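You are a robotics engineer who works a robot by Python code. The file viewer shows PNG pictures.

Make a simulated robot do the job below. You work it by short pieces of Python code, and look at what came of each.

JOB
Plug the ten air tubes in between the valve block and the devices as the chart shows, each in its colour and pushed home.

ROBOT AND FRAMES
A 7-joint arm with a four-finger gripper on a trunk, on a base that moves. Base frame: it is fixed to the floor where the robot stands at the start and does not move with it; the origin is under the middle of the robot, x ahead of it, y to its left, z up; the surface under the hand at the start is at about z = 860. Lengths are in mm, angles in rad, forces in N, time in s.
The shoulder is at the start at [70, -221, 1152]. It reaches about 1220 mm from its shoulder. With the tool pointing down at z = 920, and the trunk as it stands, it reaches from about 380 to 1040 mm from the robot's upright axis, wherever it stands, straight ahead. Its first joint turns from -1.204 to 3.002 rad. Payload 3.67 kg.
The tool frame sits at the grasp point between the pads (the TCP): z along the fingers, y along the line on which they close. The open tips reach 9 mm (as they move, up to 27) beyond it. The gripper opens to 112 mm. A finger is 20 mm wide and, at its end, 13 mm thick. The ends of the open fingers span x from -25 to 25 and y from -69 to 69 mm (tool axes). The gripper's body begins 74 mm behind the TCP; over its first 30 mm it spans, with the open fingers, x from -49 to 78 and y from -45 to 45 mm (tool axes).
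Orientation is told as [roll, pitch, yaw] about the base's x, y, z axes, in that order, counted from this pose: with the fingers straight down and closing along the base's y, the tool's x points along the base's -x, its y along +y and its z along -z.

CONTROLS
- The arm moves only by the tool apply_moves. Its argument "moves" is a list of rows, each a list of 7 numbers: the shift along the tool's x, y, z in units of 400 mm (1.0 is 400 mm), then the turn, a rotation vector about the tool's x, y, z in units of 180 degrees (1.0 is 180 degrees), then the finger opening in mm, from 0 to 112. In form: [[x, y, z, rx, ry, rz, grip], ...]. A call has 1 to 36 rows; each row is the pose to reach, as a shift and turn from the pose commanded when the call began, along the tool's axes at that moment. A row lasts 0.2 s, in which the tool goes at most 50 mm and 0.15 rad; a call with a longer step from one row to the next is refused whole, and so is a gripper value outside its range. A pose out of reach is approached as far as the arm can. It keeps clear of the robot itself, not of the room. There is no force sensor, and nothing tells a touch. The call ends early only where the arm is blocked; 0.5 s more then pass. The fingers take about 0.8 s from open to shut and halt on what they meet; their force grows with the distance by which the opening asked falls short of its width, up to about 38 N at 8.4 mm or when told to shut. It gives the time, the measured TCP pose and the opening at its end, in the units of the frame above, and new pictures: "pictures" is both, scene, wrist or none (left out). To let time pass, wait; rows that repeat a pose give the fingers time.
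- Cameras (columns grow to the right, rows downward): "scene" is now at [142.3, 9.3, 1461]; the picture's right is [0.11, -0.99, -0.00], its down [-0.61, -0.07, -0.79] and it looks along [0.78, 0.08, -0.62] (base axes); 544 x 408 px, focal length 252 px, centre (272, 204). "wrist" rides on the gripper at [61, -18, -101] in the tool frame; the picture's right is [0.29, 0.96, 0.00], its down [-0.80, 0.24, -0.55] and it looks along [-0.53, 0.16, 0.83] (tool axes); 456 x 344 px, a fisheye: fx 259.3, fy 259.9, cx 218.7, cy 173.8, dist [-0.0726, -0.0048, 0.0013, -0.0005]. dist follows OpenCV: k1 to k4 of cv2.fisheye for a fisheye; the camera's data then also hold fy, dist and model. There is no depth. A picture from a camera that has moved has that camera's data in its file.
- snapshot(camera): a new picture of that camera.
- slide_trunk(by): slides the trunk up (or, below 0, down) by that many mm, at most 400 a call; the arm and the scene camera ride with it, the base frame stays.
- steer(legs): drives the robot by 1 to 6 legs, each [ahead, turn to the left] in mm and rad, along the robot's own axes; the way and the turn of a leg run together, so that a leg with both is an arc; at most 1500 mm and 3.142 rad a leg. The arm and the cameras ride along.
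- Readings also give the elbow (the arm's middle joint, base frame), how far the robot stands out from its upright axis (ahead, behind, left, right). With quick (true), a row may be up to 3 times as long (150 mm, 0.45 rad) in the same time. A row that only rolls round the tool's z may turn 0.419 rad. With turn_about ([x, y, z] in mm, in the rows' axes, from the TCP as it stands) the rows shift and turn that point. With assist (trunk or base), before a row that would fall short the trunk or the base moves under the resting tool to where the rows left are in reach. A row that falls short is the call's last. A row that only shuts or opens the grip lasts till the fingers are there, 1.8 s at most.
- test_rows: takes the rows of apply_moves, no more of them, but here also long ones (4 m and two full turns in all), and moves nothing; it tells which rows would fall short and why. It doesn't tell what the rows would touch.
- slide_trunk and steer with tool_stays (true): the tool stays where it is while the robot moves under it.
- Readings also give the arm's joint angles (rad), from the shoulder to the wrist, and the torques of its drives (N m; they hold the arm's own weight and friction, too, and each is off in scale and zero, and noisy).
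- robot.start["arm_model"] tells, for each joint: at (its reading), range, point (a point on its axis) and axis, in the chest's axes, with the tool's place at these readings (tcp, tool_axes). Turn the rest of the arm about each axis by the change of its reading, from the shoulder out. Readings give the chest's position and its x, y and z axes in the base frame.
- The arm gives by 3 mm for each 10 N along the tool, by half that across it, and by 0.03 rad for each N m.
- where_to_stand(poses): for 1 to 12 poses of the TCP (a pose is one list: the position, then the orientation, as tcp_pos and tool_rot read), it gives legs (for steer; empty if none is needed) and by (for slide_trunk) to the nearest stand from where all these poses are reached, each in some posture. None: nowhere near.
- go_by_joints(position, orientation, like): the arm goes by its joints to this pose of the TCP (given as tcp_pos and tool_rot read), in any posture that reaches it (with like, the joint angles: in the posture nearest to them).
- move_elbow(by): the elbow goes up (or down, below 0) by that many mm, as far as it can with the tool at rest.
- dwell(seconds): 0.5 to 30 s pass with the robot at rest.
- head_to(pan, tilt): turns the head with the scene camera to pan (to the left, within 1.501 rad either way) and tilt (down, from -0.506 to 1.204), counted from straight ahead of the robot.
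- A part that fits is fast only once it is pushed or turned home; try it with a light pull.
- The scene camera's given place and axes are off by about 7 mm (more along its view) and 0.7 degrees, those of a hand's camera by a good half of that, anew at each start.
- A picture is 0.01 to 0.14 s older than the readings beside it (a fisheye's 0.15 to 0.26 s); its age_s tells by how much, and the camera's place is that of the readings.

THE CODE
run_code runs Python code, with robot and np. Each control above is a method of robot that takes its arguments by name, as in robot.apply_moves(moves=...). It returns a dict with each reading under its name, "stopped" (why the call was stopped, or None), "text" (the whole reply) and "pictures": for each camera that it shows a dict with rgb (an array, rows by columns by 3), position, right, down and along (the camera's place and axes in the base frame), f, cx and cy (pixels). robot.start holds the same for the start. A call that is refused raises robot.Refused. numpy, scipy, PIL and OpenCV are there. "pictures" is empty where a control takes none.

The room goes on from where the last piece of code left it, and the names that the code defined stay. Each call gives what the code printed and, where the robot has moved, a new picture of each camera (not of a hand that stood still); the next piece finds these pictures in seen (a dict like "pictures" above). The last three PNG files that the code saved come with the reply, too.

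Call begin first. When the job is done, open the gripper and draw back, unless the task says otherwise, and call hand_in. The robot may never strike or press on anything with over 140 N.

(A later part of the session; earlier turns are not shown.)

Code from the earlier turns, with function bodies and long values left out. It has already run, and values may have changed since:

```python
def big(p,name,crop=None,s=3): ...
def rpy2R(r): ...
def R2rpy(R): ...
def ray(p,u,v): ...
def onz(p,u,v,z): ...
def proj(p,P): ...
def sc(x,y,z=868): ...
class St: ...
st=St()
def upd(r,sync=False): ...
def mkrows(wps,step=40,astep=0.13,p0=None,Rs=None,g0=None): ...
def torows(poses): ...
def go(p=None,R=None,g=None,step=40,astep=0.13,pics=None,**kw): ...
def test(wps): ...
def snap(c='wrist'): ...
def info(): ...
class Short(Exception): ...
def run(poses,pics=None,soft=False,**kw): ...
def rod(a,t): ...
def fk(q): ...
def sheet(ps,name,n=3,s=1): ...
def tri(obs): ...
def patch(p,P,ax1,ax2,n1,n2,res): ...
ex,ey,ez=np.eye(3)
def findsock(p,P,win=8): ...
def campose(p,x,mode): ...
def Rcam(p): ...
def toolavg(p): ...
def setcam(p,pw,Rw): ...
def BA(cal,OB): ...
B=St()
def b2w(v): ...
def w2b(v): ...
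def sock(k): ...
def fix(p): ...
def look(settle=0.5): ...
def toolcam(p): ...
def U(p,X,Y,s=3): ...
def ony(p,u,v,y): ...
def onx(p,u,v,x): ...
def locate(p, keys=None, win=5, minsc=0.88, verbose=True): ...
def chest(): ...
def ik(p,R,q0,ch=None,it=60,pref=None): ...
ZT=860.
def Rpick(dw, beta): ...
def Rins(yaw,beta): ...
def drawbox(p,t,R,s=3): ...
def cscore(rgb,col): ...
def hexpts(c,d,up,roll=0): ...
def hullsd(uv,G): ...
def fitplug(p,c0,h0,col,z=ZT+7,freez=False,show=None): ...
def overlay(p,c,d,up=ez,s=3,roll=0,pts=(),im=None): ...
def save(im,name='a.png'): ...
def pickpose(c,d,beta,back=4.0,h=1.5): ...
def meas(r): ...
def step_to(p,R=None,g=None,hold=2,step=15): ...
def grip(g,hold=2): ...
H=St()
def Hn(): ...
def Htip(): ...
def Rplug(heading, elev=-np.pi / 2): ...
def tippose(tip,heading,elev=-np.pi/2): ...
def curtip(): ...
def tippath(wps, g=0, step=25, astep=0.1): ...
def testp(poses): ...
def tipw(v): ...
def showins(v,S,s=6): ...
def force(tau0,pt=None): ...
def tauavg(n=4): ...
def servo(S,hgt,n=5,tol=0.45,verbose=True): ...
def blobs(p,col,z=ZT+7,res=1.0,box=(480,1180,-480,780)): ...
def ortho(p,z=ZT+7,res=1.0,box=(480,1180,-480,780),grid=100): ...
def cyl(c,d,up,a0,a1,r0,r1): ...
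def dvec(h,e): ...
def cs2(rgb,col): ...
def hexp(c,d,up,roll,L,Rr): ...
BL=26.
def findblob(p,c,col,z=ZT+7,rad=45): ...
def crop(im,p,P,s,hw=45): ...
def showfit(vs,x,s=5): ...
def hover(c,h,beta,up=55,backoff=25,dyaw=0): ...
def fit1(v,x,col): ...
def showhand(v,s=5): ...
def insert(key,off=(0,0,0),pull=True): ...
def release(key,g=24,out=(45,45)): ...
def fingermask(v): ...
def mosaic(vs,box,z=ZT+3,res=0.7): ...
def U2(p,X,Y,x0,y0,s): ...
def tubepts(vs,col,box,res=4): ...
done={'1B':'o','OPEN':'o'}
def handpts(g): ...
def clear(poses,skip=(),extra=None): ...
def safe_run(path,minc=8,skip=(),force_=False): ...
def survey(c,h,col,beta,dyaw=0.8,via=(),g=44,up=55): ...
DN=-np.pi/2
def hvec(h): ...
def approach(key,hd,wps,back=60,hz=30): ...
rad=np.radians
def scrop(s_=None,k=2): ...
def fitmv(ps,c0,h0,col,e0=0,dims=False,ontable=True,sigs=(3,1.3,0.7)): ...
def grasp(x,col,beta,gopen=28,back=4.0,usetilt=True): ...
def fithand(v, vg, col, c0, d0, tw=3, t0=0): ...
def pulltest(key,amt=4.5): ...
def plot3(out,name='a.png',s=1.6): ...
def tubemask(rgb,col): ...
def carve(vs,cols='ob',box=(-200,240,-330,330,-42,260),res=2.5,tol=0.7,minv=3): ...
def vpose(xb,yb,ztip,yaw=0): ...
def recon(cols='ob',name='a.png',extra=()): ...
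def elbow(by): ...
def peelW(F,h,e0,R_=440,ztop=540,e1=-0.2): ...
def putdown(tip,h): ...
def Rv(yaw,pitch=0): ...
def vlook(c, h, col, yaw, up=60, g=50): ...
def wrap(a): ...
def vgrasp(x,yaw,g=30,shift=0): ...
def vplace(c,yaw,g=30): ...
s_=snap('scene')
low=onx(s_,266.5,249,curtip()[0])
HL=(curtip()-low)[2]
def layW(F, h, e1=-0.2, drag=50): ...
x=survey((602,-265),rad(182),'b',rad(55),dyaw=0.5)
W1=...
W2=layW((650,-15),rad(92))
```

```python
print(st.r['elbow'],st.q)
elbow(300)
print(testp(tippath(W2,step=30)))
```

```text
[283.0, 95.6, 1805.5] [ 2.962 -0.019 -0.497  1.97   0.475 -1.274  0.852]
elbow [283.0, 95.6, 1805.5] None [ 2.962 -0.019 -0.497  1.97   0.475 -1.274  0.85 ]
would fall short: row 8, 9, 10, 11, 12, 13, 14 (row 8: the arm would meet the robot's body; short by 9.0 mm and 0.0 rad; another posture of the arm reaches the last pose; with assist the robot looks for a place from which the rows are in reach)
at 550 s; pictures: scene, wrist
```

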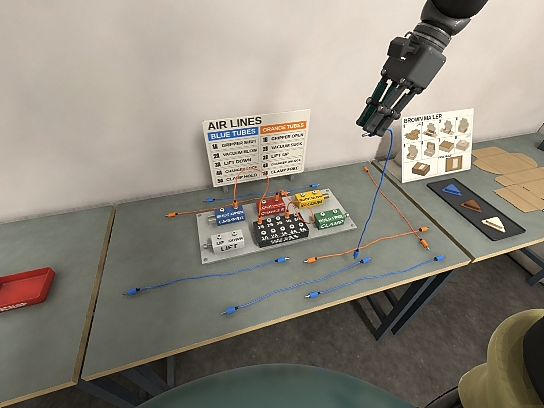

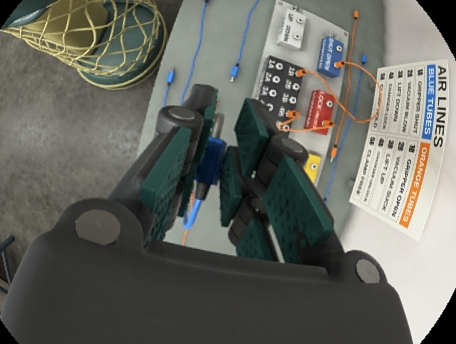

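```python
elbow(-130)
t_=testp(tippath(W2,step=30)); print(t_)
if t_=='every row is in reach':
    safe_run(tippath(W2[:4],step=15)); safe_run(tippath(W2[3:],step=20)); putdown(W2[-1][0],rad(92))
    go([700,350,1080],rpy2R([0,0.3,-0.5]),g=44); go([680,-100,1120],rpy2R([0,0,0])); save(ortho(snap('scene'),res=1.2),'a.png')
```

```text
elbow [354.8, 211.1, 1768.3] None [ 2.796 -0.255 -0.737  1.97   0.714 -1.449  0.588]
would fall short: row 8, 9, 10, 11, 12, 13, 14 (row 8: the arm would meet the robot's body; short by 9.0 mm and 0.0 rad; another posture of the arm reaches the last pose; with assist the robot looks for a place from which the rows are in reach)
at 554 s; pictures: scene, wrist
```

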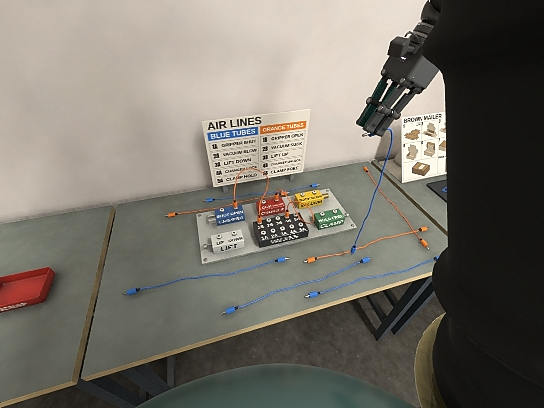

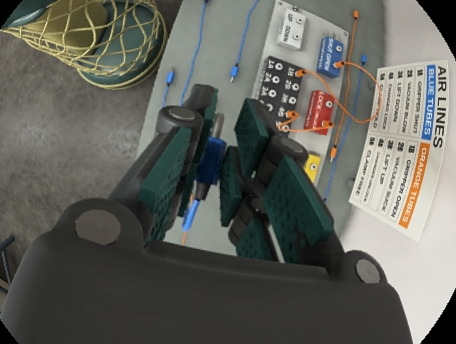

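```python
def elbow_out(q2=0.6,p=None,R=None):
    p=st.cp if p is None else p; R=st.cR if R is None else R
    q=st.q.copy()
    for i in range(40):
        q[1]+=np.clip(q2-q[1],-0.08,0.08); q,e=ik(p,R,q)
        if abs(q[1]-q2)<0.03: break
    print('aim',q,e)
    r=robot.go_by_joints(position=[float(a) for a in p],orientation=[float(a) for a in R2rpy(R)],like=[float(a) for a in q]); upd(r,True); print(r['stopped'],st.p,r['elbow'],st.q)
elbow(200); go(st.cp+[20,0,50]); elbow_out(0.6); robot.dwell(seconds=4)
W2[0]=(curtip(),W2[0][1],W2[0][2]); W2.insert(1,layW((650,-15),rad(92))[0])
print(testp(tippath(W2,step=30)))
```

```text
elbow [285.3, 99.0, 1805.7] None [ 2.957 -0.03  -0.504  1.97   0.485 -1.279  0.84 ]
aim [ 2.967 -0.02  -0.492  1.864  0.462 -1.371  0.906] 3.232732526401864e-06
None [ 670.3  -36.5 1432.6] [289.1, 113.9, 1801.9] [ 2.948 -0.054 -0.525  1.864  0.497 -1.391  0.869]
would fall short: row 11, 12, 13, 14 (row 11: the arm would meet the robot's body; short by 23.0 mm and 0.0 rad; another posture of the arm reaches the last pose; with assist the robot looks for a place from which the rows are in reach)
at 562 s; pictures: scene, wrist
```

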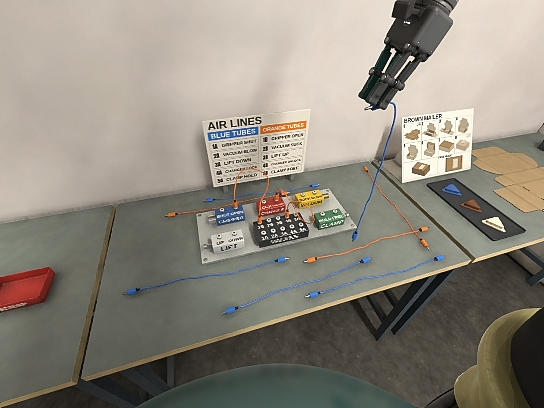

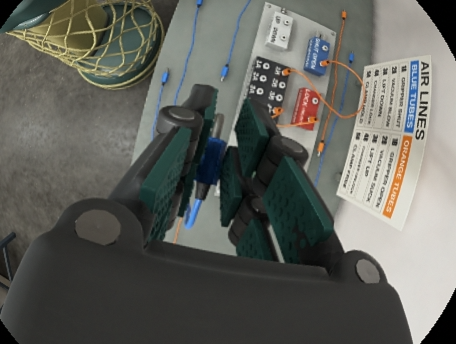

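```python
for seed in ([2.8,0.5,0.1,1.9,-0.1,-1.3,1.3],[2.6,0.8,0.5,1.9,-0.5,-1.3,1.6]):
    q,e=ik(st.cp,st.cR,seed); cp_,cR_=chest()
    dev=[(cR_@fk(st.q+(q-st.q)*s_)[0]+cp_-st.cp).round() for s_ in (0.25,0.5,0.75)]
    print(q,e,dev,fk(q)[2][3]+cp_)
```

```text
[ 2.944 -0.064 -0.532  1.866  0.506 -1.395  0.858] 5.827261264875996e-07 [array([ 0., -1.,  0.]), array([ 0., -0.,  0.]), array([ 0., -0.,  0.])] [ 288.6    113.642 1803.044]
[ 2.939  1.048  0.54   1.866 -0.634 -1.484  2.074] 5.802978963472033e-07 [array([-11.,  22., -50.]), array([-16.,  38., -61.]), array([-10.,  34., -43.])] [ 241.744 -342.405 1563.327]
at 562 s; pictures: none, as the robot has not moved
```

```python
def gj(p,R,q):
    r=robot.go_by_joints(position=[float(a) for a in p],orientation=[float(a) for a in R2rpy(R)],like=[float(a) for a in q]); upd(r,True); print(r['stopped'],st.p,r['elbow'],st.q)
gj(st.cp,st.cR,q); robot.dwell(seconds=5)
W2[0]=(curtip(),W2[0][1],W2[0][2])
t_=testp(tippath(W2,step=30)); print(t_)
if t_=='every row is in reach':
    safe_run(tippath(W2[:5],step=15)); safe_run(tippath(W2[4:],step=20)); putdown(W2[-1][0],rad(92))
    go([700,350,1080],rpy2R([0,0.3,-0.5]),g=44); go([680,-100,1120],rpy2R([0,0,0])); save(ortho(snap('scene'),res=1.2),'a.png')
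```

```text
Traceback (most recent call last):
  File "code75", line 4, in <module>
    gj(st.cp,st.cR,q); robot.dwell(seconds=5)
    ~~^^^^^^^^^^^^^^^
  File "code75", line 3, in gj
    r=robot.go_by_joints(position=[float(a) for a in p],orientation=[float(a) for a in R2rpy(R)],like=[float(a) for a in q]); upd(r,True); print(r['stopped'],st.p,r['elbow'],st.q)
Refused: it found no way there; nothing moved
at 562 s; pictures: scene, wrist
```

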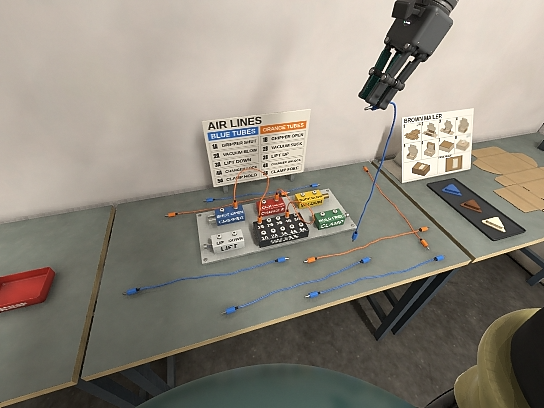

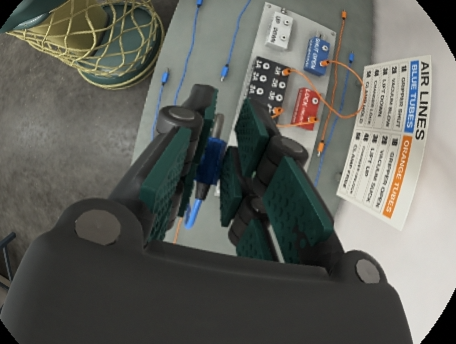

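```python
print(st.r['trunk travel left (down, up)'])
r=robot.slide_trunk(by=85,tool_stays=True); upd(r,True); print(r['stopped'],st.p,r['elbow'],st.q)
go(st.cp+[15,0,-30])
q,e=ik(st.cp,st.cR,[2.6,0.8,0.5,1.9,-0.5,-1.3,1.6]); cp_,cR_=chest()
print(q,e,[(cR_@fk(st.q+(q-st.q)*s_)[0]+cp_-st.cp).round() for s_ in (0.25,0.5,0.75)])
qq=st.q.copy(); L=[]
for i in range(14):
    qq[2]+=0.1; qq,e=ik(st.cp,st.cR,qq); L.append((qq[:3].round(2).tolist()))
print(L)
```

```text
[-748.0, 92.0]
None [ 671.5  -36.2 1433.2] [321.6, 96.1, 1880.4] [ 2.889 -0.021 -0.504  1.963  0.522 -1.234  0.803]
[ 2.947  0.965  0.271  1.957 -0.613 -1.227  1.919] 9.989740094027528e-06 [array([-22.,  10., -28.]), array([-30.,  18., -37.]), array([-21.,  16., -28.])]
[[2.84, 0.02, -0.47], [2.85, 0.03, -0.46], [2.86, 0.05, -0.44], [2.87, 0.07, -0.43], [2.88, 0.08, -0.42], [2.88, 0.1, -0.4], [2.89, 0.12, -0.39], [2.9, 0.13, -0.38], [2.9, 0.15, -0.37], [2.91, 0.17, -0.35], [2.91, 0.18, -0.34], [2.92, 0.2, -0.33], [2.93, 0.21, -0.32], [2.93, 0.23, -0.31]]
at 566 s; pictures: scene, wrist
```

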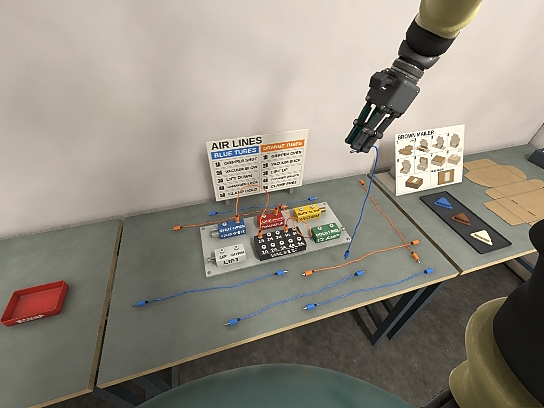

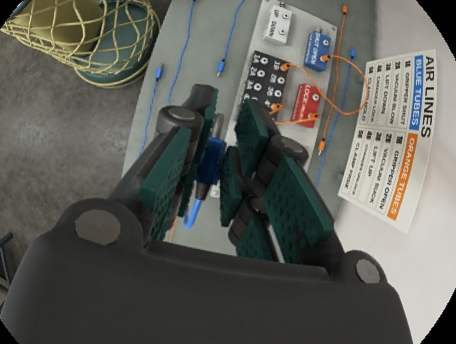

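```python
gj(st.cp,st.cR,q); robot.dwell(seconds=5)
W2[0]=(curtip(),W2[0][1],W2[0][2])
t_=testp(tippath(W2,step=30)); print(t_)
if t_=='every row is in reach':
    safe_run(tippath(W2[:5],step=15)); safe_run(tippath(W2[4:],step=20)); putdown(W2[-1][0],rad(92))
    go([700,350,1080],rpy2R([0,0.3,-0.5]),g=44); go([680,-100,1120],rpy2R([0,0,0])); save(ortho(snap('scene'),res=1.2),'a.png')
```

```text
Traceback (most recent call last):
  File "code77", line 2, in <module>
    gj(st.cp,st.cR,q); robot.dwell(seconds=5)
    ~~^^^^^^^^^^^^^^^
  File "code75", line 3, in gj
    r=robot.go_by_joints(position=[float(a) for a in p],orientation=[float(a) for a in R2rpy(R)],like=[float(a) for a in q]); upd(r,True); print(r['stopped'],st.p,r['elbow'],st.q)
Refused: it found no way there; nothing moved
at 568 s; pictures: scene, wrist
```

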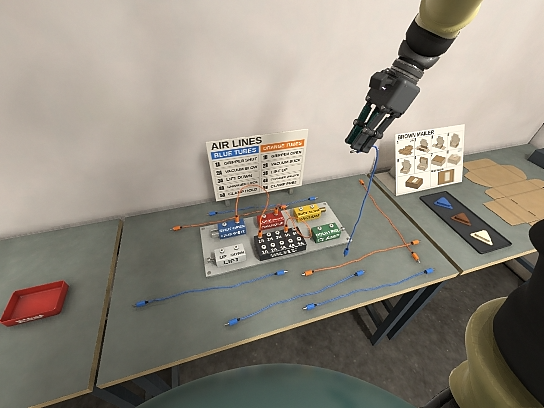

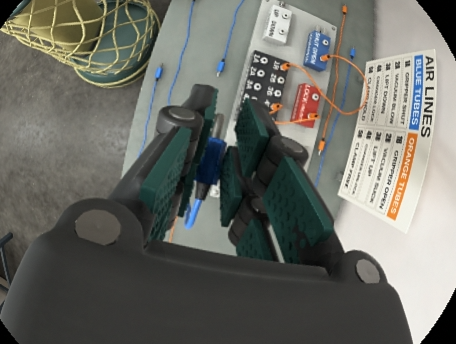

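```python
W2[0]=(curtip(),W2[0][1],W2[0][2])
t_=testp(tippath(W2,step=30)); print(t_)
if t_!='every row is in reach':
    r=robot.steer(legs=[[-110,0]],tool_stays=True); upd(r,True); print(r['stopped'],st.p,r['elbow'],st.q,r['robot x, y, heading'])
    W2[0]=(curtip(),W2[0][1],W2[0][2]); t_=testp(tippath(W2,step=30)); print(t_)
```

```text
every row is in reach
at 568 s; pictures: scene, wrist
```

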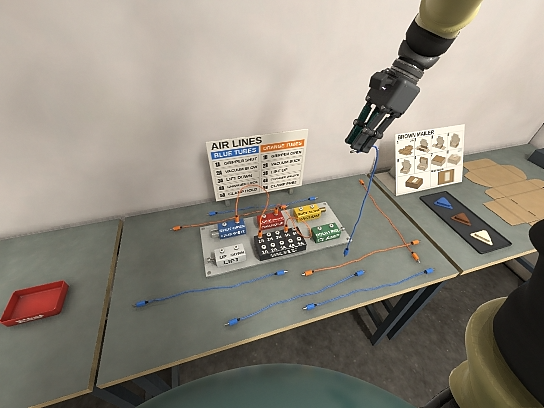

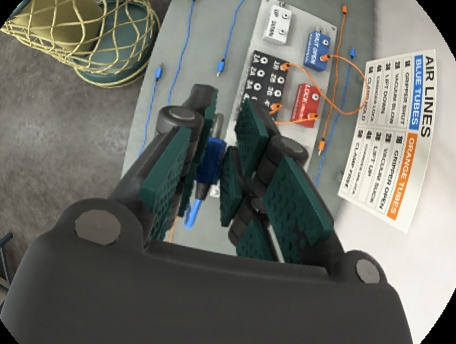

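```python
safe_run(tippath(W2[:5],step=15)); safe_run(tippath(W2[4:],step=20)); putdown(W2[-1][0],rad(92))
go([700,350,1080],rpy2R([0,0.3,-0.5]),g=44); go([680,-100,1120],rpy2R([0,0,0])); save(ortho(snap('scene'),res=1.2),'a.png'); info(); print(st.r['elbow'])
```

```text
t 591.2 p [ 680.2 -102.  1121.6] err [ 0.2 -2.   1.6] rerr [ 0.002 -0.001 -0.002] w 43.5 q [ 2.25   1.278  0.696  2.103  1.621  1.292 -2.391]
[315.3, -388.9, 1472.8]
at 591 s; pictures: scene, wrist, a.png
```

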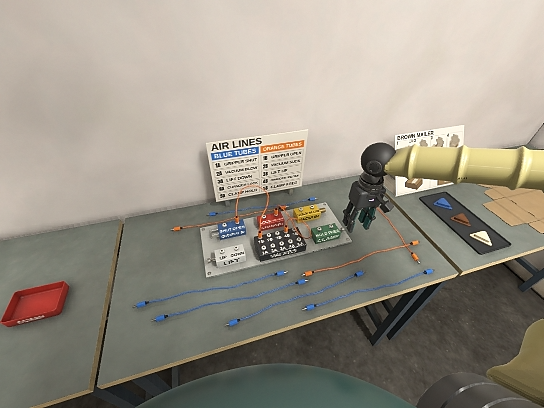

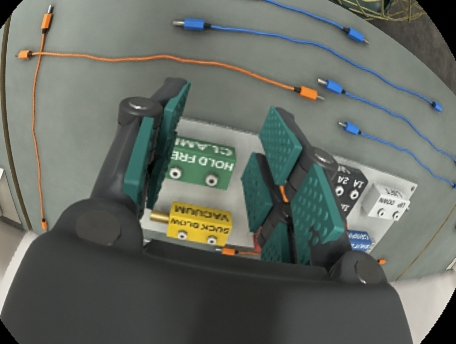

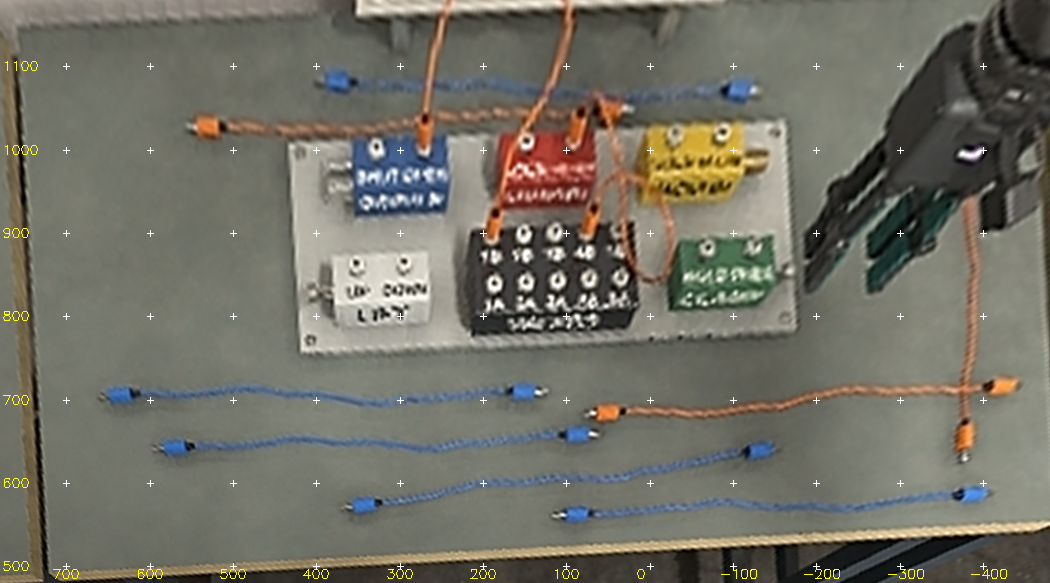

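```python
r=robot.slide_trunk(by=-85,tool_stays=True); upd(r,True)
def unflip(seed=(2.4,0.7,0.4,2.0,-0.8,-0.9,0.5)):
    q,e=ik(st.cp,st.cR,seed); print('aim',q,e); gj(st.cp,st.cR,q)
go([660,-100,1170]); unflip()
x=survey((677,37),rad(92),'o',rad(26),dyaw=0.8)
```

```text
aim [ 2.891  0.849  0.05   2.131 -1.043 -1.023  0.537] 7.071715381086779e-05
None [ 661.8  -99.6 1169.2] [285.6, -287.1, 1622.7] [ 2.892  0.857  0.056  2.135 -1.051 -1.03   0.548]
blob [676.267  33.911 867.   ]
fit [676.187  32.808 867.026   1.655   0.     -0.002] 0.109
grasp clearance {'table': 1.5} every row is in reach
at 606 s; pictures: scene, wrist, a.png
```

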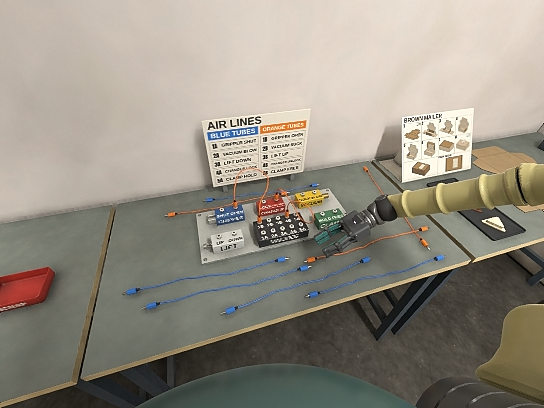

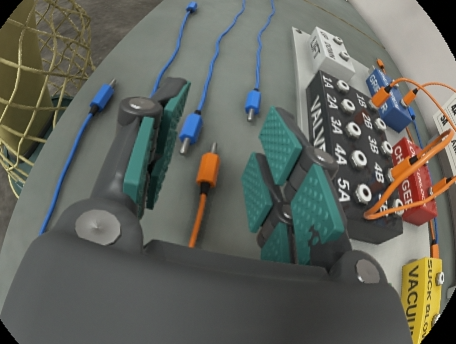

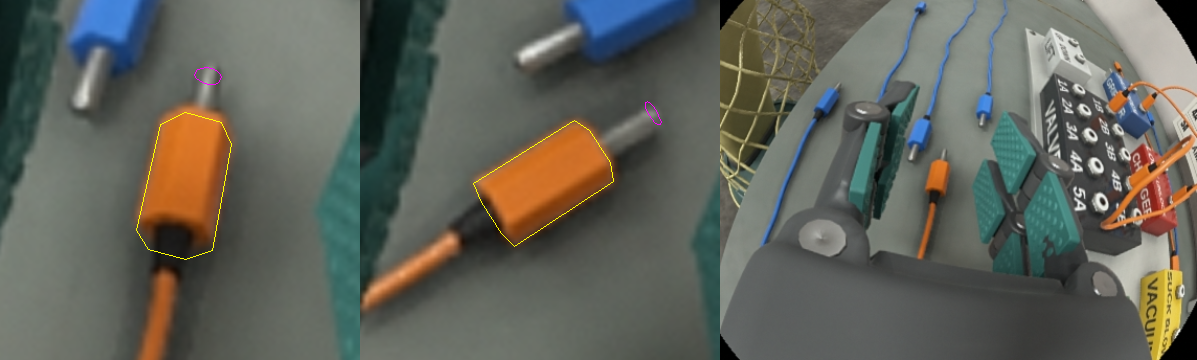

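```python
elbow(120)
v=grasp(x,'o',rad(26),gopen=26,back=5)
hd=np.pi+B.th
def tb(xb,yb,zb): return b2w([xb,yb,zb])
W=[(curtip(),H.h,H.e),([685,10,960],H.h,-0.5),([700,0,990],rad(120),-1.2),(tb(-140,-60,50),rad(170),DN),(tb(-125,-42,14),hd,DN)]
safe_run(tippath(W,step=18),minc=5); v=locate(look()); info(); save(np.hstack([scrop(k=3)[:650,:],showhand(v)]),'a.png')
```

```text
elbow [519.4, -219.0, 1496.5] None [ 2.168  0.665 -0.124  1.838  0.658 -1.101  0.356]
clearance {}
fit [675.481  33.475 867.294   1.648   0.001   0.008] 0.116 off [-2.777 -0.634  2.532]
fit [675.603  34.269 867.439   1.65    0.001   0.098] 0.121 err [-0.955  0.576  0.115] free tilt 0.05 F [-0.4  1.  -0.5]
in hand [-17.65    1.161  28.574] [0.438 0.001 0.899]
width 15.8
locate ['DOWN', 'HOLD', 'FREE'] dx [ 0.1  0.  -0.6] [ 0.001  0.    -0.001] px 0.03
t 622.2 p [699.2  56.  978.4] err [-2.1 -1.4 -0.7] rerr [ 0.004 -0.003  0.001] w 15.8 q [ 2.398  0.134 -0.063  2.334 -0.082  0.391 -0.108]
at 622 s; pictures: scene, wrist, g.png, a.png
```

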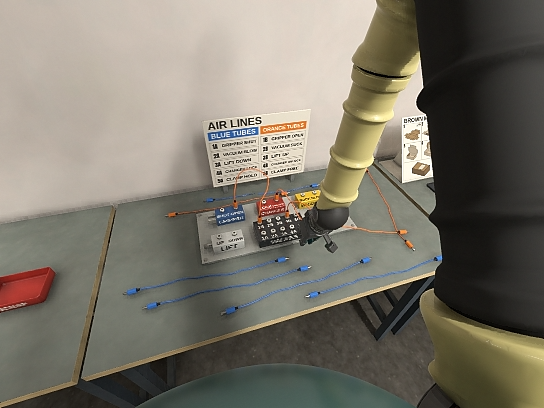

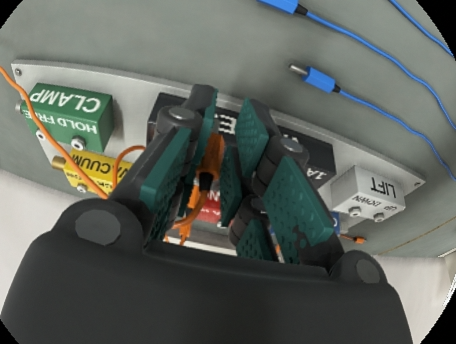

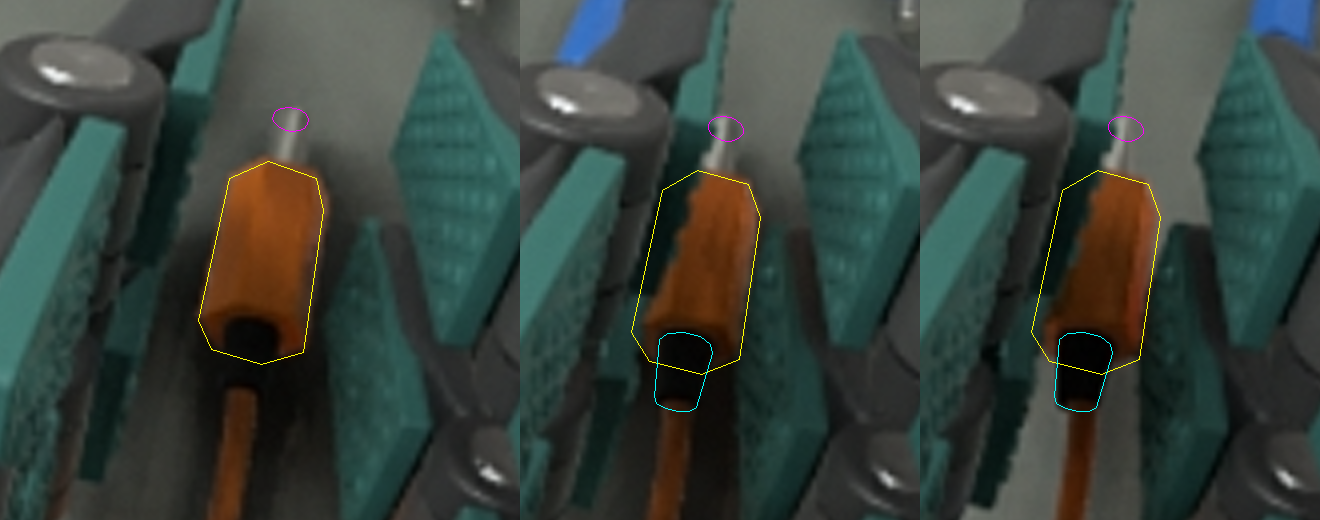

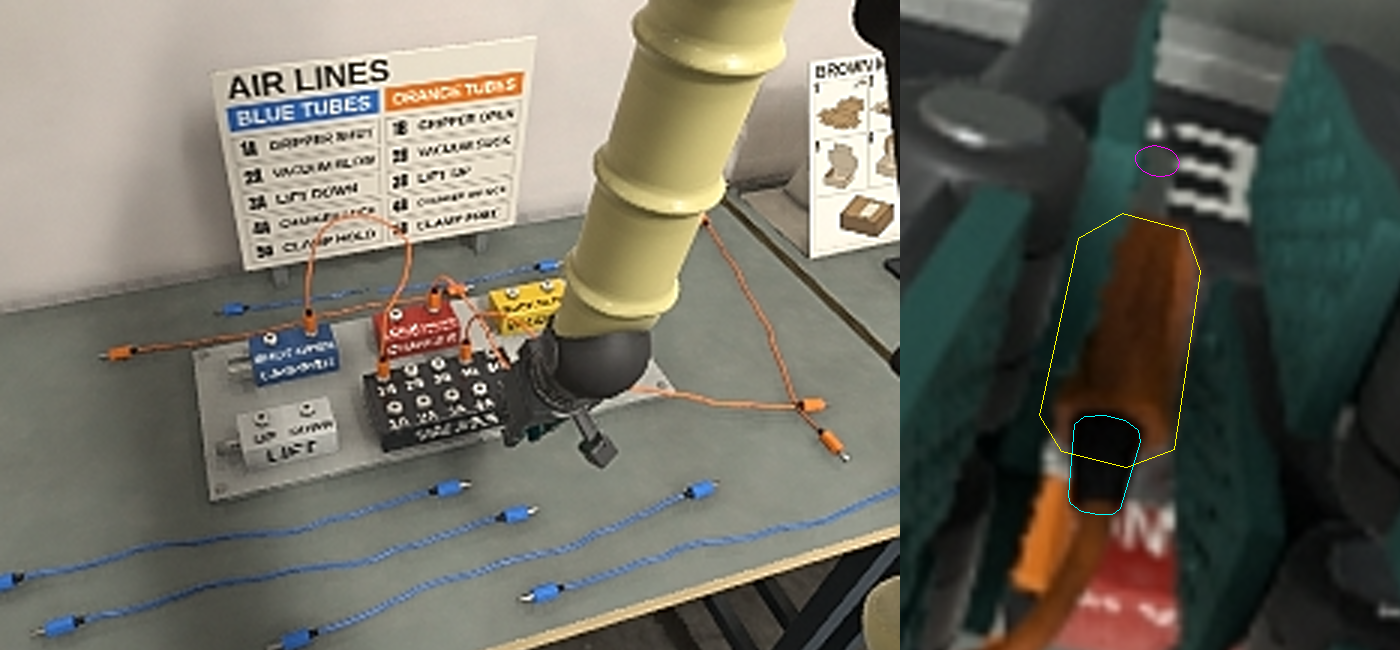

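```python
W=[(curtip(),hd,DN),(tb(-66,-42,9),hd,DN),(tb(-55,-80,8),hd,DN),(tb(-35,-105,8),hd,DN),(tb(-5,-95,8),hd,DN),(tb(0,-72,8),hd,DN)]
print(clear(tippath(W,step=8),('5B',))); ims=[]
for i,j in ((0,1),(1,3),(3,5)):
    safe_run(tippath(W[i:j+1],step=8),minc=4,skip=('5B',)); v=locate(look()); ims.append(v['rgb'][:260,:330])
big(np.hstack(ims),'b.png',None,1.7); S=sock('5B'); print(tipw(v)-S)
save(np.hstack([scrop(k=3)[:640],showins(v,S,4)]),'a.png')
```

```text
{'p4B': 10.1, 'p5A': 20.2, 'p4A': 23.7, 'valves': 30.2}
locate ['1A', 'DOWN', 'BLOW', 'HOLD'] dx [ 0.1 -0.4  0.4] [-0.001  0.    -0.   ] px 0.04
locate ['1A', '2A', '2B', '3A', '3B', '4A', 'DOWN', 'BLOW', 'HOLD'] dx [0.3 0.6 0. ] [-0. -0. -0.] px 0.1
locate ['1A', '2A', '2B', '3A', '4A', '5A', 'DOWN', 'UP', 'BLOW', 'SUCK', 'HOLD', 'FREE'] dx [ 0.5  0.5 -0.3] [-0.001  0.001 -0.   ] px 0.1
[-2.943 -0.338  8.599]
at 630 s; pictures: scene, wrist, b.png, a.png
```

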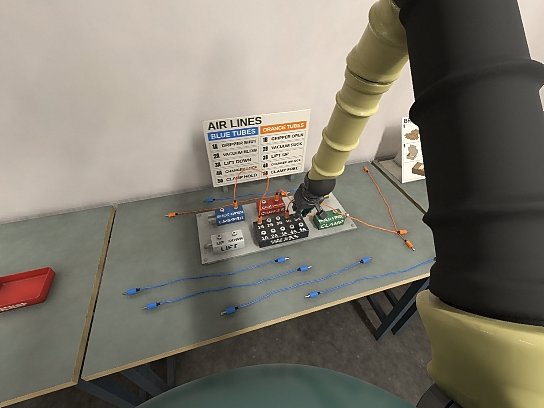

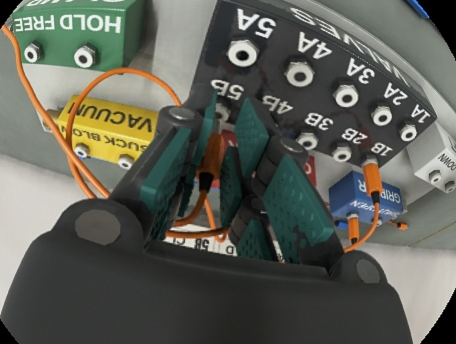

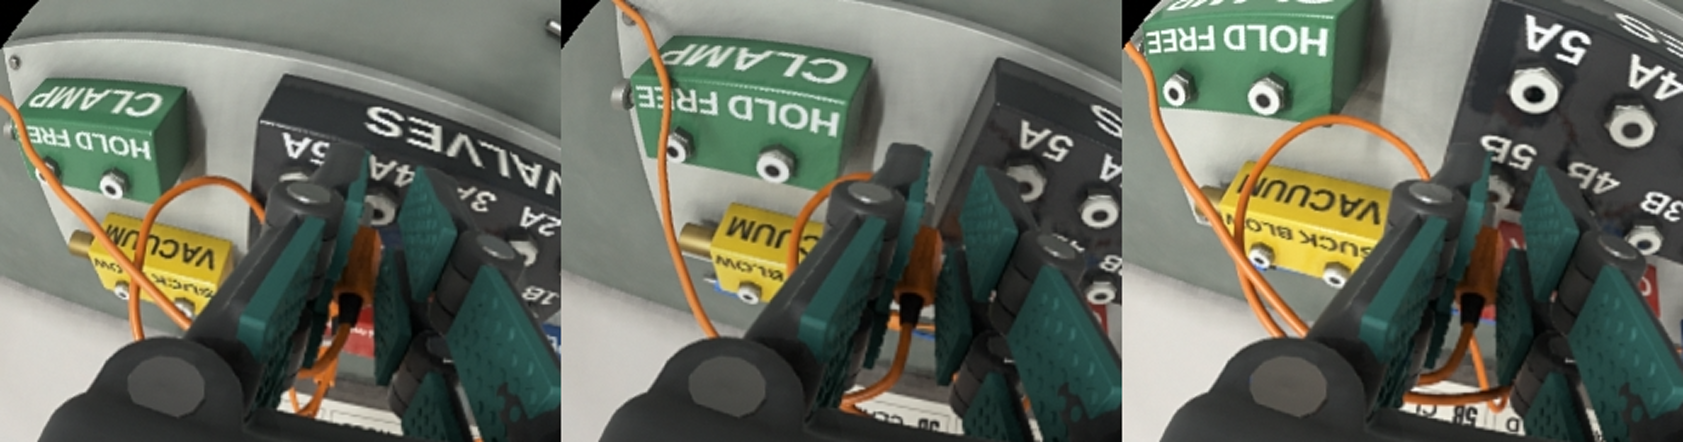

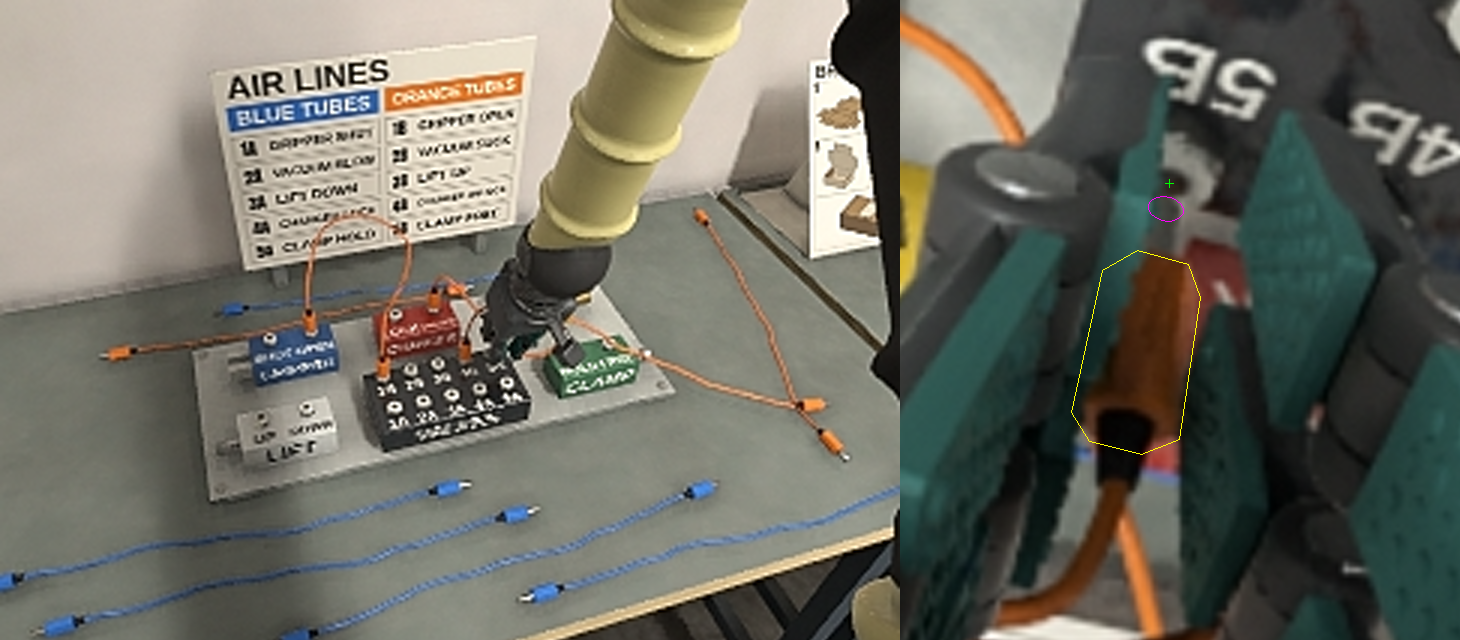

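```python
def insert(key,off=(0,0,0)):
    S=sock(key)+np.array(off,float)
    v,e=servo(S,3.5,n=7,tol=0.55,verbose=False); print('servo',v['n'],e.round(1))
    if np.hypot(*e[:2])>1.0: print('not aligned'); save(showins(v,S,4),'i.png'); return False
    ims=[showins(v,S,3)]
    tau0=tauavg(3); P0=st.cp.copy(); z0=(tipw(v)-S)[2]; ok=False; H.P0=P0;H.z0=z0;H.tau0=tau0; last=99; L=[]
    for zc in (0.5,-2,-4.5,-7.5,-11,-15,-19,-22,-25,-28,-31):
        v=locate(step_to(P0+[0,0,zc-z0],hold=3),verbose=False); F=force(tau0); e=tipw(v)-S; lag=e[2]-zc
        L.append(f'{e[2]:.1f}/{F[2]:.0f}N')
        if e[2]>-5.5 and lag>3.4: print('MISSED'); break
        if e[2]<-14.2 and lag>7.5 and last-e[2]<0.5: ok=True; break
        if lag>14 or np.linalg.norm(F)>32: print('HARD'); break
        last=e[2]
    print(' '.join(L),'| tip',e.round(1),'w',st.w,'n',v['n'])
    ims.append(showins(v,S,3)); H.depth=e[2]
    if ok:
        step_to(P0+[0,0,H.depth-z0],hold=1); ok=pulltest(key)
    else: step_to(P0+[0,0,H.depth-z0],hold=2)
    H.ims=ims; save(np.hstack(ims),'i.png'); print('OK' if ok else 'NOT OK')
    return ok
def release(key,g=24):
    S=sock(key); n=st.cR@Hn(); hv=np.array([n[0],n[1],0]); hv/=np.linalg.norm(hv)
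    grip(g)
    step_to(st.cp+hv*5+[0,0,10],hold=0); v=locate(step_to(st.cp+hv*15+[0,0,16],hold=3),verbose=False)
    im=overlay(v,S+[0,0,BL/2],-ez,hv,s=3); save(np.hstack(H.ims+[im[210:690,400:900]]),'i.png'); done[key]=H.col
    return hv
ok=insert('5B')
if ok:
    hv=release('5B'); go(st.cp+hv*70+[0,0,15],step=15); go(st.cp+hv*40+[0,0,60])
    vs=recon('o'); big(np.hstack([v_['rgb'][:260] for v_ in vs[:2]]),'b.png',None,1.5)
```

```text
servo 10 [-0.1  0.3  0.6]
0.7/2N -1.6/-1N -4.1/2N -5.6/3N -9.3/1N -10.9/6N -14.7/8N -15.9/11N -16.0/15N | tip [  1.3   0.3 -16. ] w 15.8 n 9
pull: tip [ -0.1   0.1 -16. ] F [  1.7   1.  -10. ]
OK
at 662 s; pictures: scene, wrist, i.png, a.png, b.png
```

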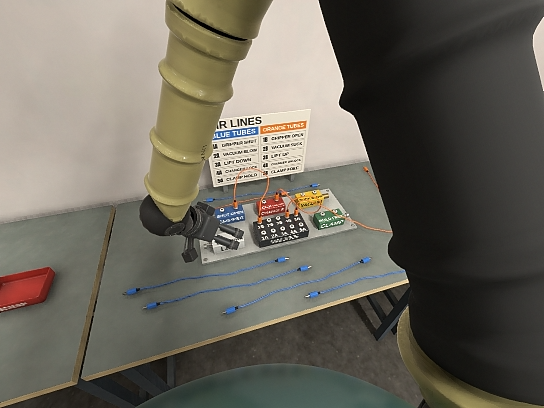

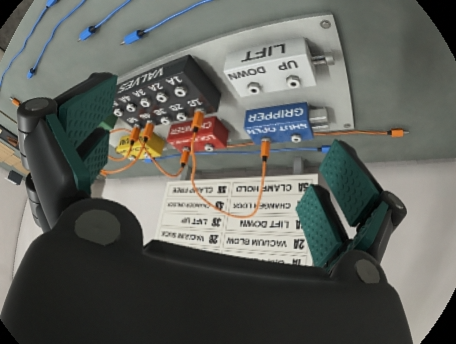

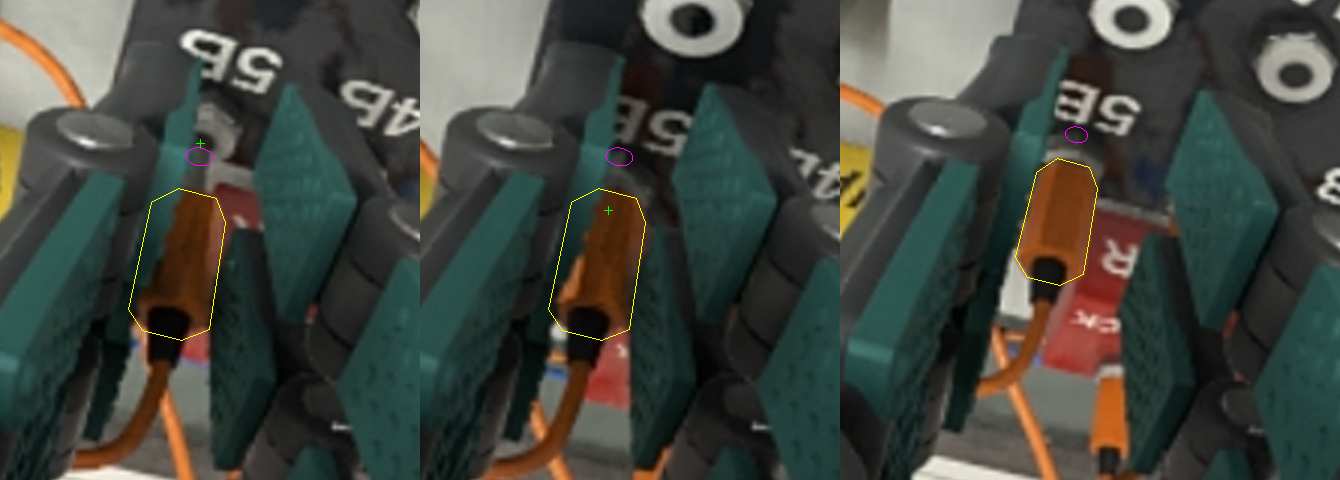

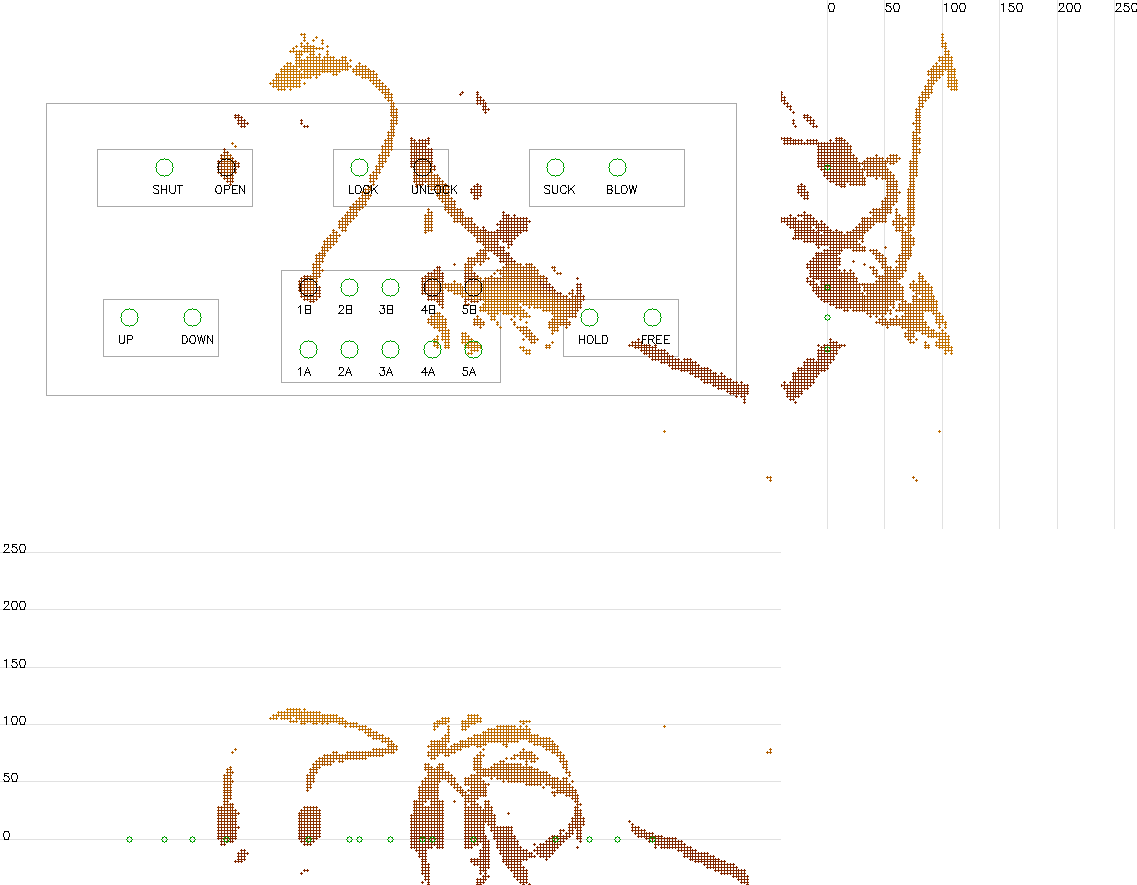

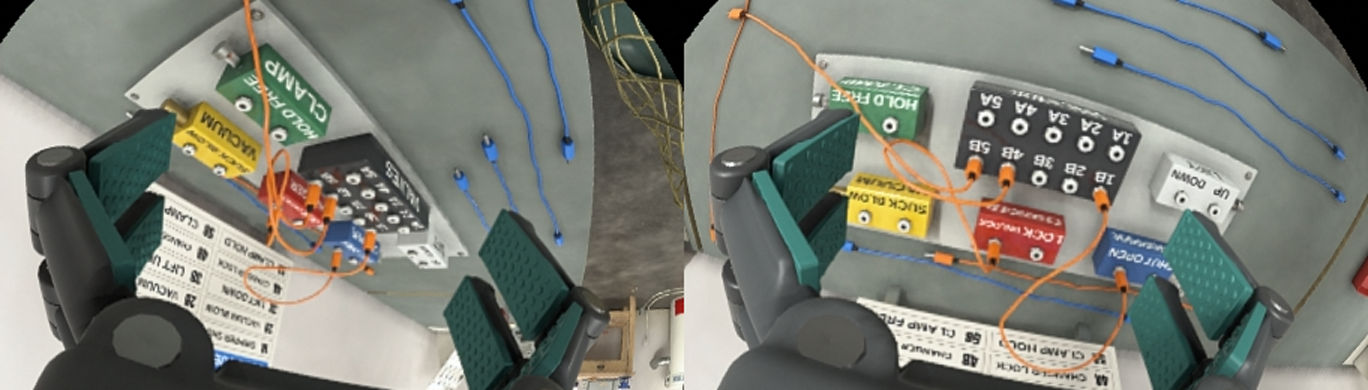

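```python
go([660,50,1130],rpy2R([0,-0.2,0]),g=44); 
c=findblob(vs[1],(715,-378),'o',rad=60); print(c)
x=survey(c[:2],rad(-100),'o',rad(28),dyaw=-0.7,via=[([680,-250,1100],rpy2R([0,0.1,0.4]))]); info()
```

```text
[ 717.682 -359.668  867.   ]
CHECK would fall short: row 8, 9, 10, 11, 12, 13, 14, 15, 16 (row 8: joint 7 at its end (1 is at the shoulder); short by 33.0 mm and 0.052 rad; another posture of the arm reaches the last pose; with assist the robot looks for a place from which the rows are in reach) {}
Traceback (most recent call last):
  File "code84", line 4, in <module>
    x=survey(c[:2],rad(-100),'o',rad(28),dyaw=-0.7,via=[([680,-250,1100],rpy2R([0,0.1,0.4]))]); info()
  File "code37", line 38, in survey
    safe_run(mkrows([(p,R,g) for p,R in via]+[(pB+[0,0,50],RB,g),(pB,RB,g)])); vB=look()
    ~~~~~~~~^^^^^^^^^^^^^^^^^^^^^^^^^^^^^^^^^^^^^^^^^^^^^^^^^^^^^^^^^^^^^^^^^
  File "code37", line 34, in safe_run
    if not force_: raise Short('not run')
                   ^^^^^^^^^^^^^^^^^^^^^^
Short: not run
at 665 s; pictures: scene, wrist
```

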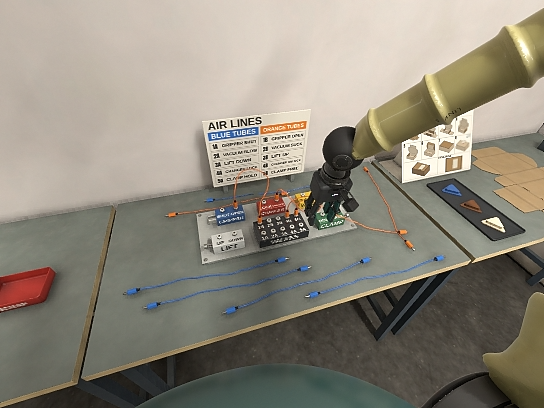

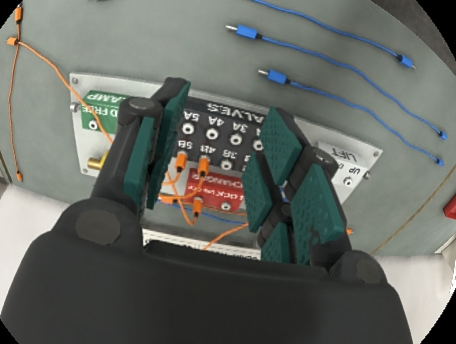

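```python
print(st.q)
def home(p=(680,-30,1150),g=44):
    safe_run(mkrows([(p,Rv(0),g)]))
    if st.q[5]>0 and abs(st.q[4])>0.9 or abs(st.q[6])>1.6:
        q=st.q.copy(); q[4]-=np.pi*np.sign(q[4]); q[5]*=-1; q[6]-=np.pi*np.sign(q[6]); q,e=ik(st.cp,st.cR,q); gj(st.cp,st.cR,q)
home()
x=survey(c[:2],rad(-100),'o',rad(28),dyaw=-0.7,via=[([680,-250,1100],rpy2R([0,0.1,0.4]))]); info()
```

```text
[ 2.737  0.644  0.215  2.342  1.827  0.672 -2.086]
None [ 679.8  -30.3 1149.4] [343.2, -254.1, 1634.7] [ 2.737  0.773  0.201  2.149 -1.047 -0.958  0.672]
blob None
Traceback (most recent call last):
  File "code85", line 8, in <module>
    x=survey(c[:2],rad(-100),'o',rad(28),dyaw=-0.7,via=[([680,-250,1100],rpy2R([0,0.1,0.4]))]); info()
  File "code37", line 40, in survey
    if c1 is None: big(vB,'a.png',None,2); raise Short('no plug')
                                           ^^^^^^^^^^^^^^^^^^^^^^
Short: no plug
at 677 s; pictures: scene, wrist, a.png
```

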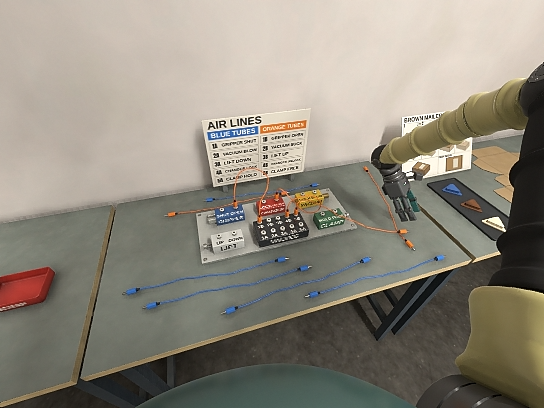

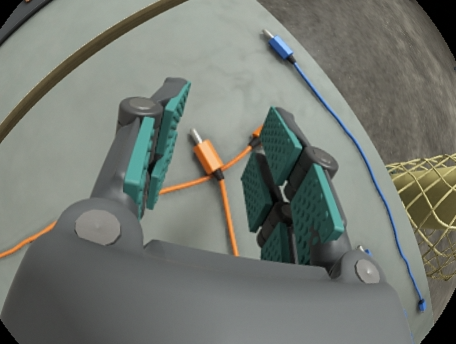

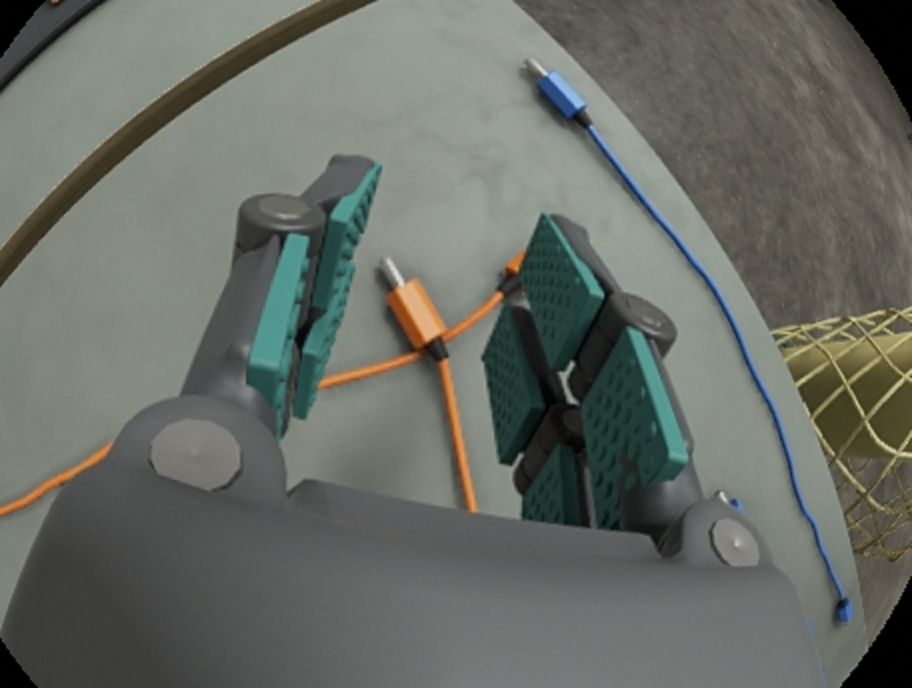

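```python
v=look(); print(onz(v,208,157,867),c,v['rgb'][157,208],v['rgb'][160,212],v['rgb'][155,203])
im,_=patch(v,np.array([c[0],c[1],867]),ex,ey,121,121,0.5); big(np.hstack([im,np.repeat((cs2(im,'o')*255).astype(np.uint8)[...,None],3,2)]),'a.png',None,2)
```

```text
[ 717.108 -358.146  867.   ] [ 717.682 -359.668  867.   ] [237 186 136] [233 184 136] [187 107  47]
at 678 s; pictures: scene, wrist, a.png
```

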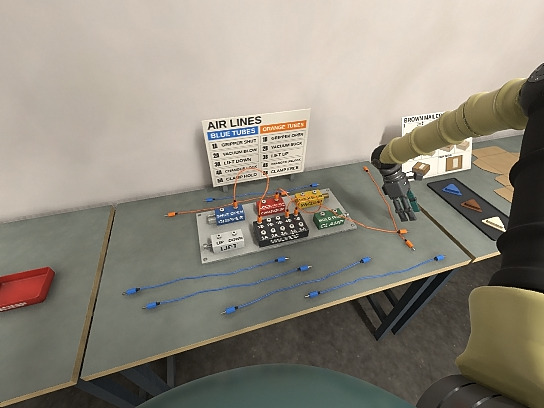

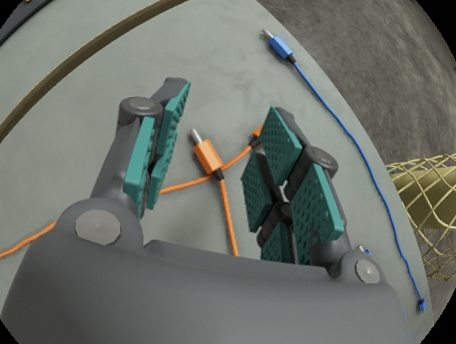

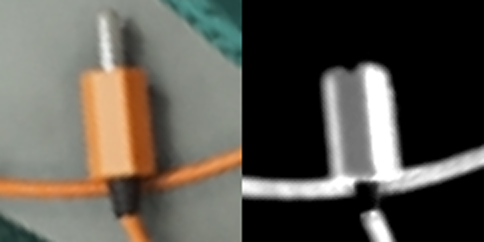

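```python
def cs2(rgb,col):
    f=rgb.astype(np.float32); r,g,b=f[...,0],f[...,1],f[...,2]
    if col=='o': return np.clip(np.maximum(((r-b)/(r+b+20)-0.04)/0.46,(r-b-12)/100),0,1)*np.clip((r-g)/(r+g+20)/0.06,0,1)
    return np.clip(np.maximum(((b-r)/(r+b+20))/0.44,(b-r)/95),0,1)*np.clip((b-g)/(b+g+20)/0.06,0,1)
x=survey(c[:2],rad(-93),'o',rad(28),dyaw=-0.7)
v=grasp(x,'o',rad(28),back=3.5,usetilt=False)
```

```text
blob [ 716.381 -358.942  867.   ]
fit [ 716.828 -357.441  866.962   -1.696   -0.001    0.298] 0.236
grasp clearance {'table': 1.5} every row is in reach
clearance {}
fit [ 716.795 -358.47   866.955   -1.703   -0.       0.144] 0.22 off [0.083 0.31  1.381]
fit [ 716.788 -358.454  866.926   -1.684   -0.       0.167] 0.207 err [ 0.326 -0.832 -0.517] free tilt -0.143 F [-0.2  1.2  0.9]
in hand [-18.479   0.436  26.21 ] [ 0.472 -0.014  0.881]
width 16.0
at 689 s; pictures: scene, wrist, a.png, g.png
```

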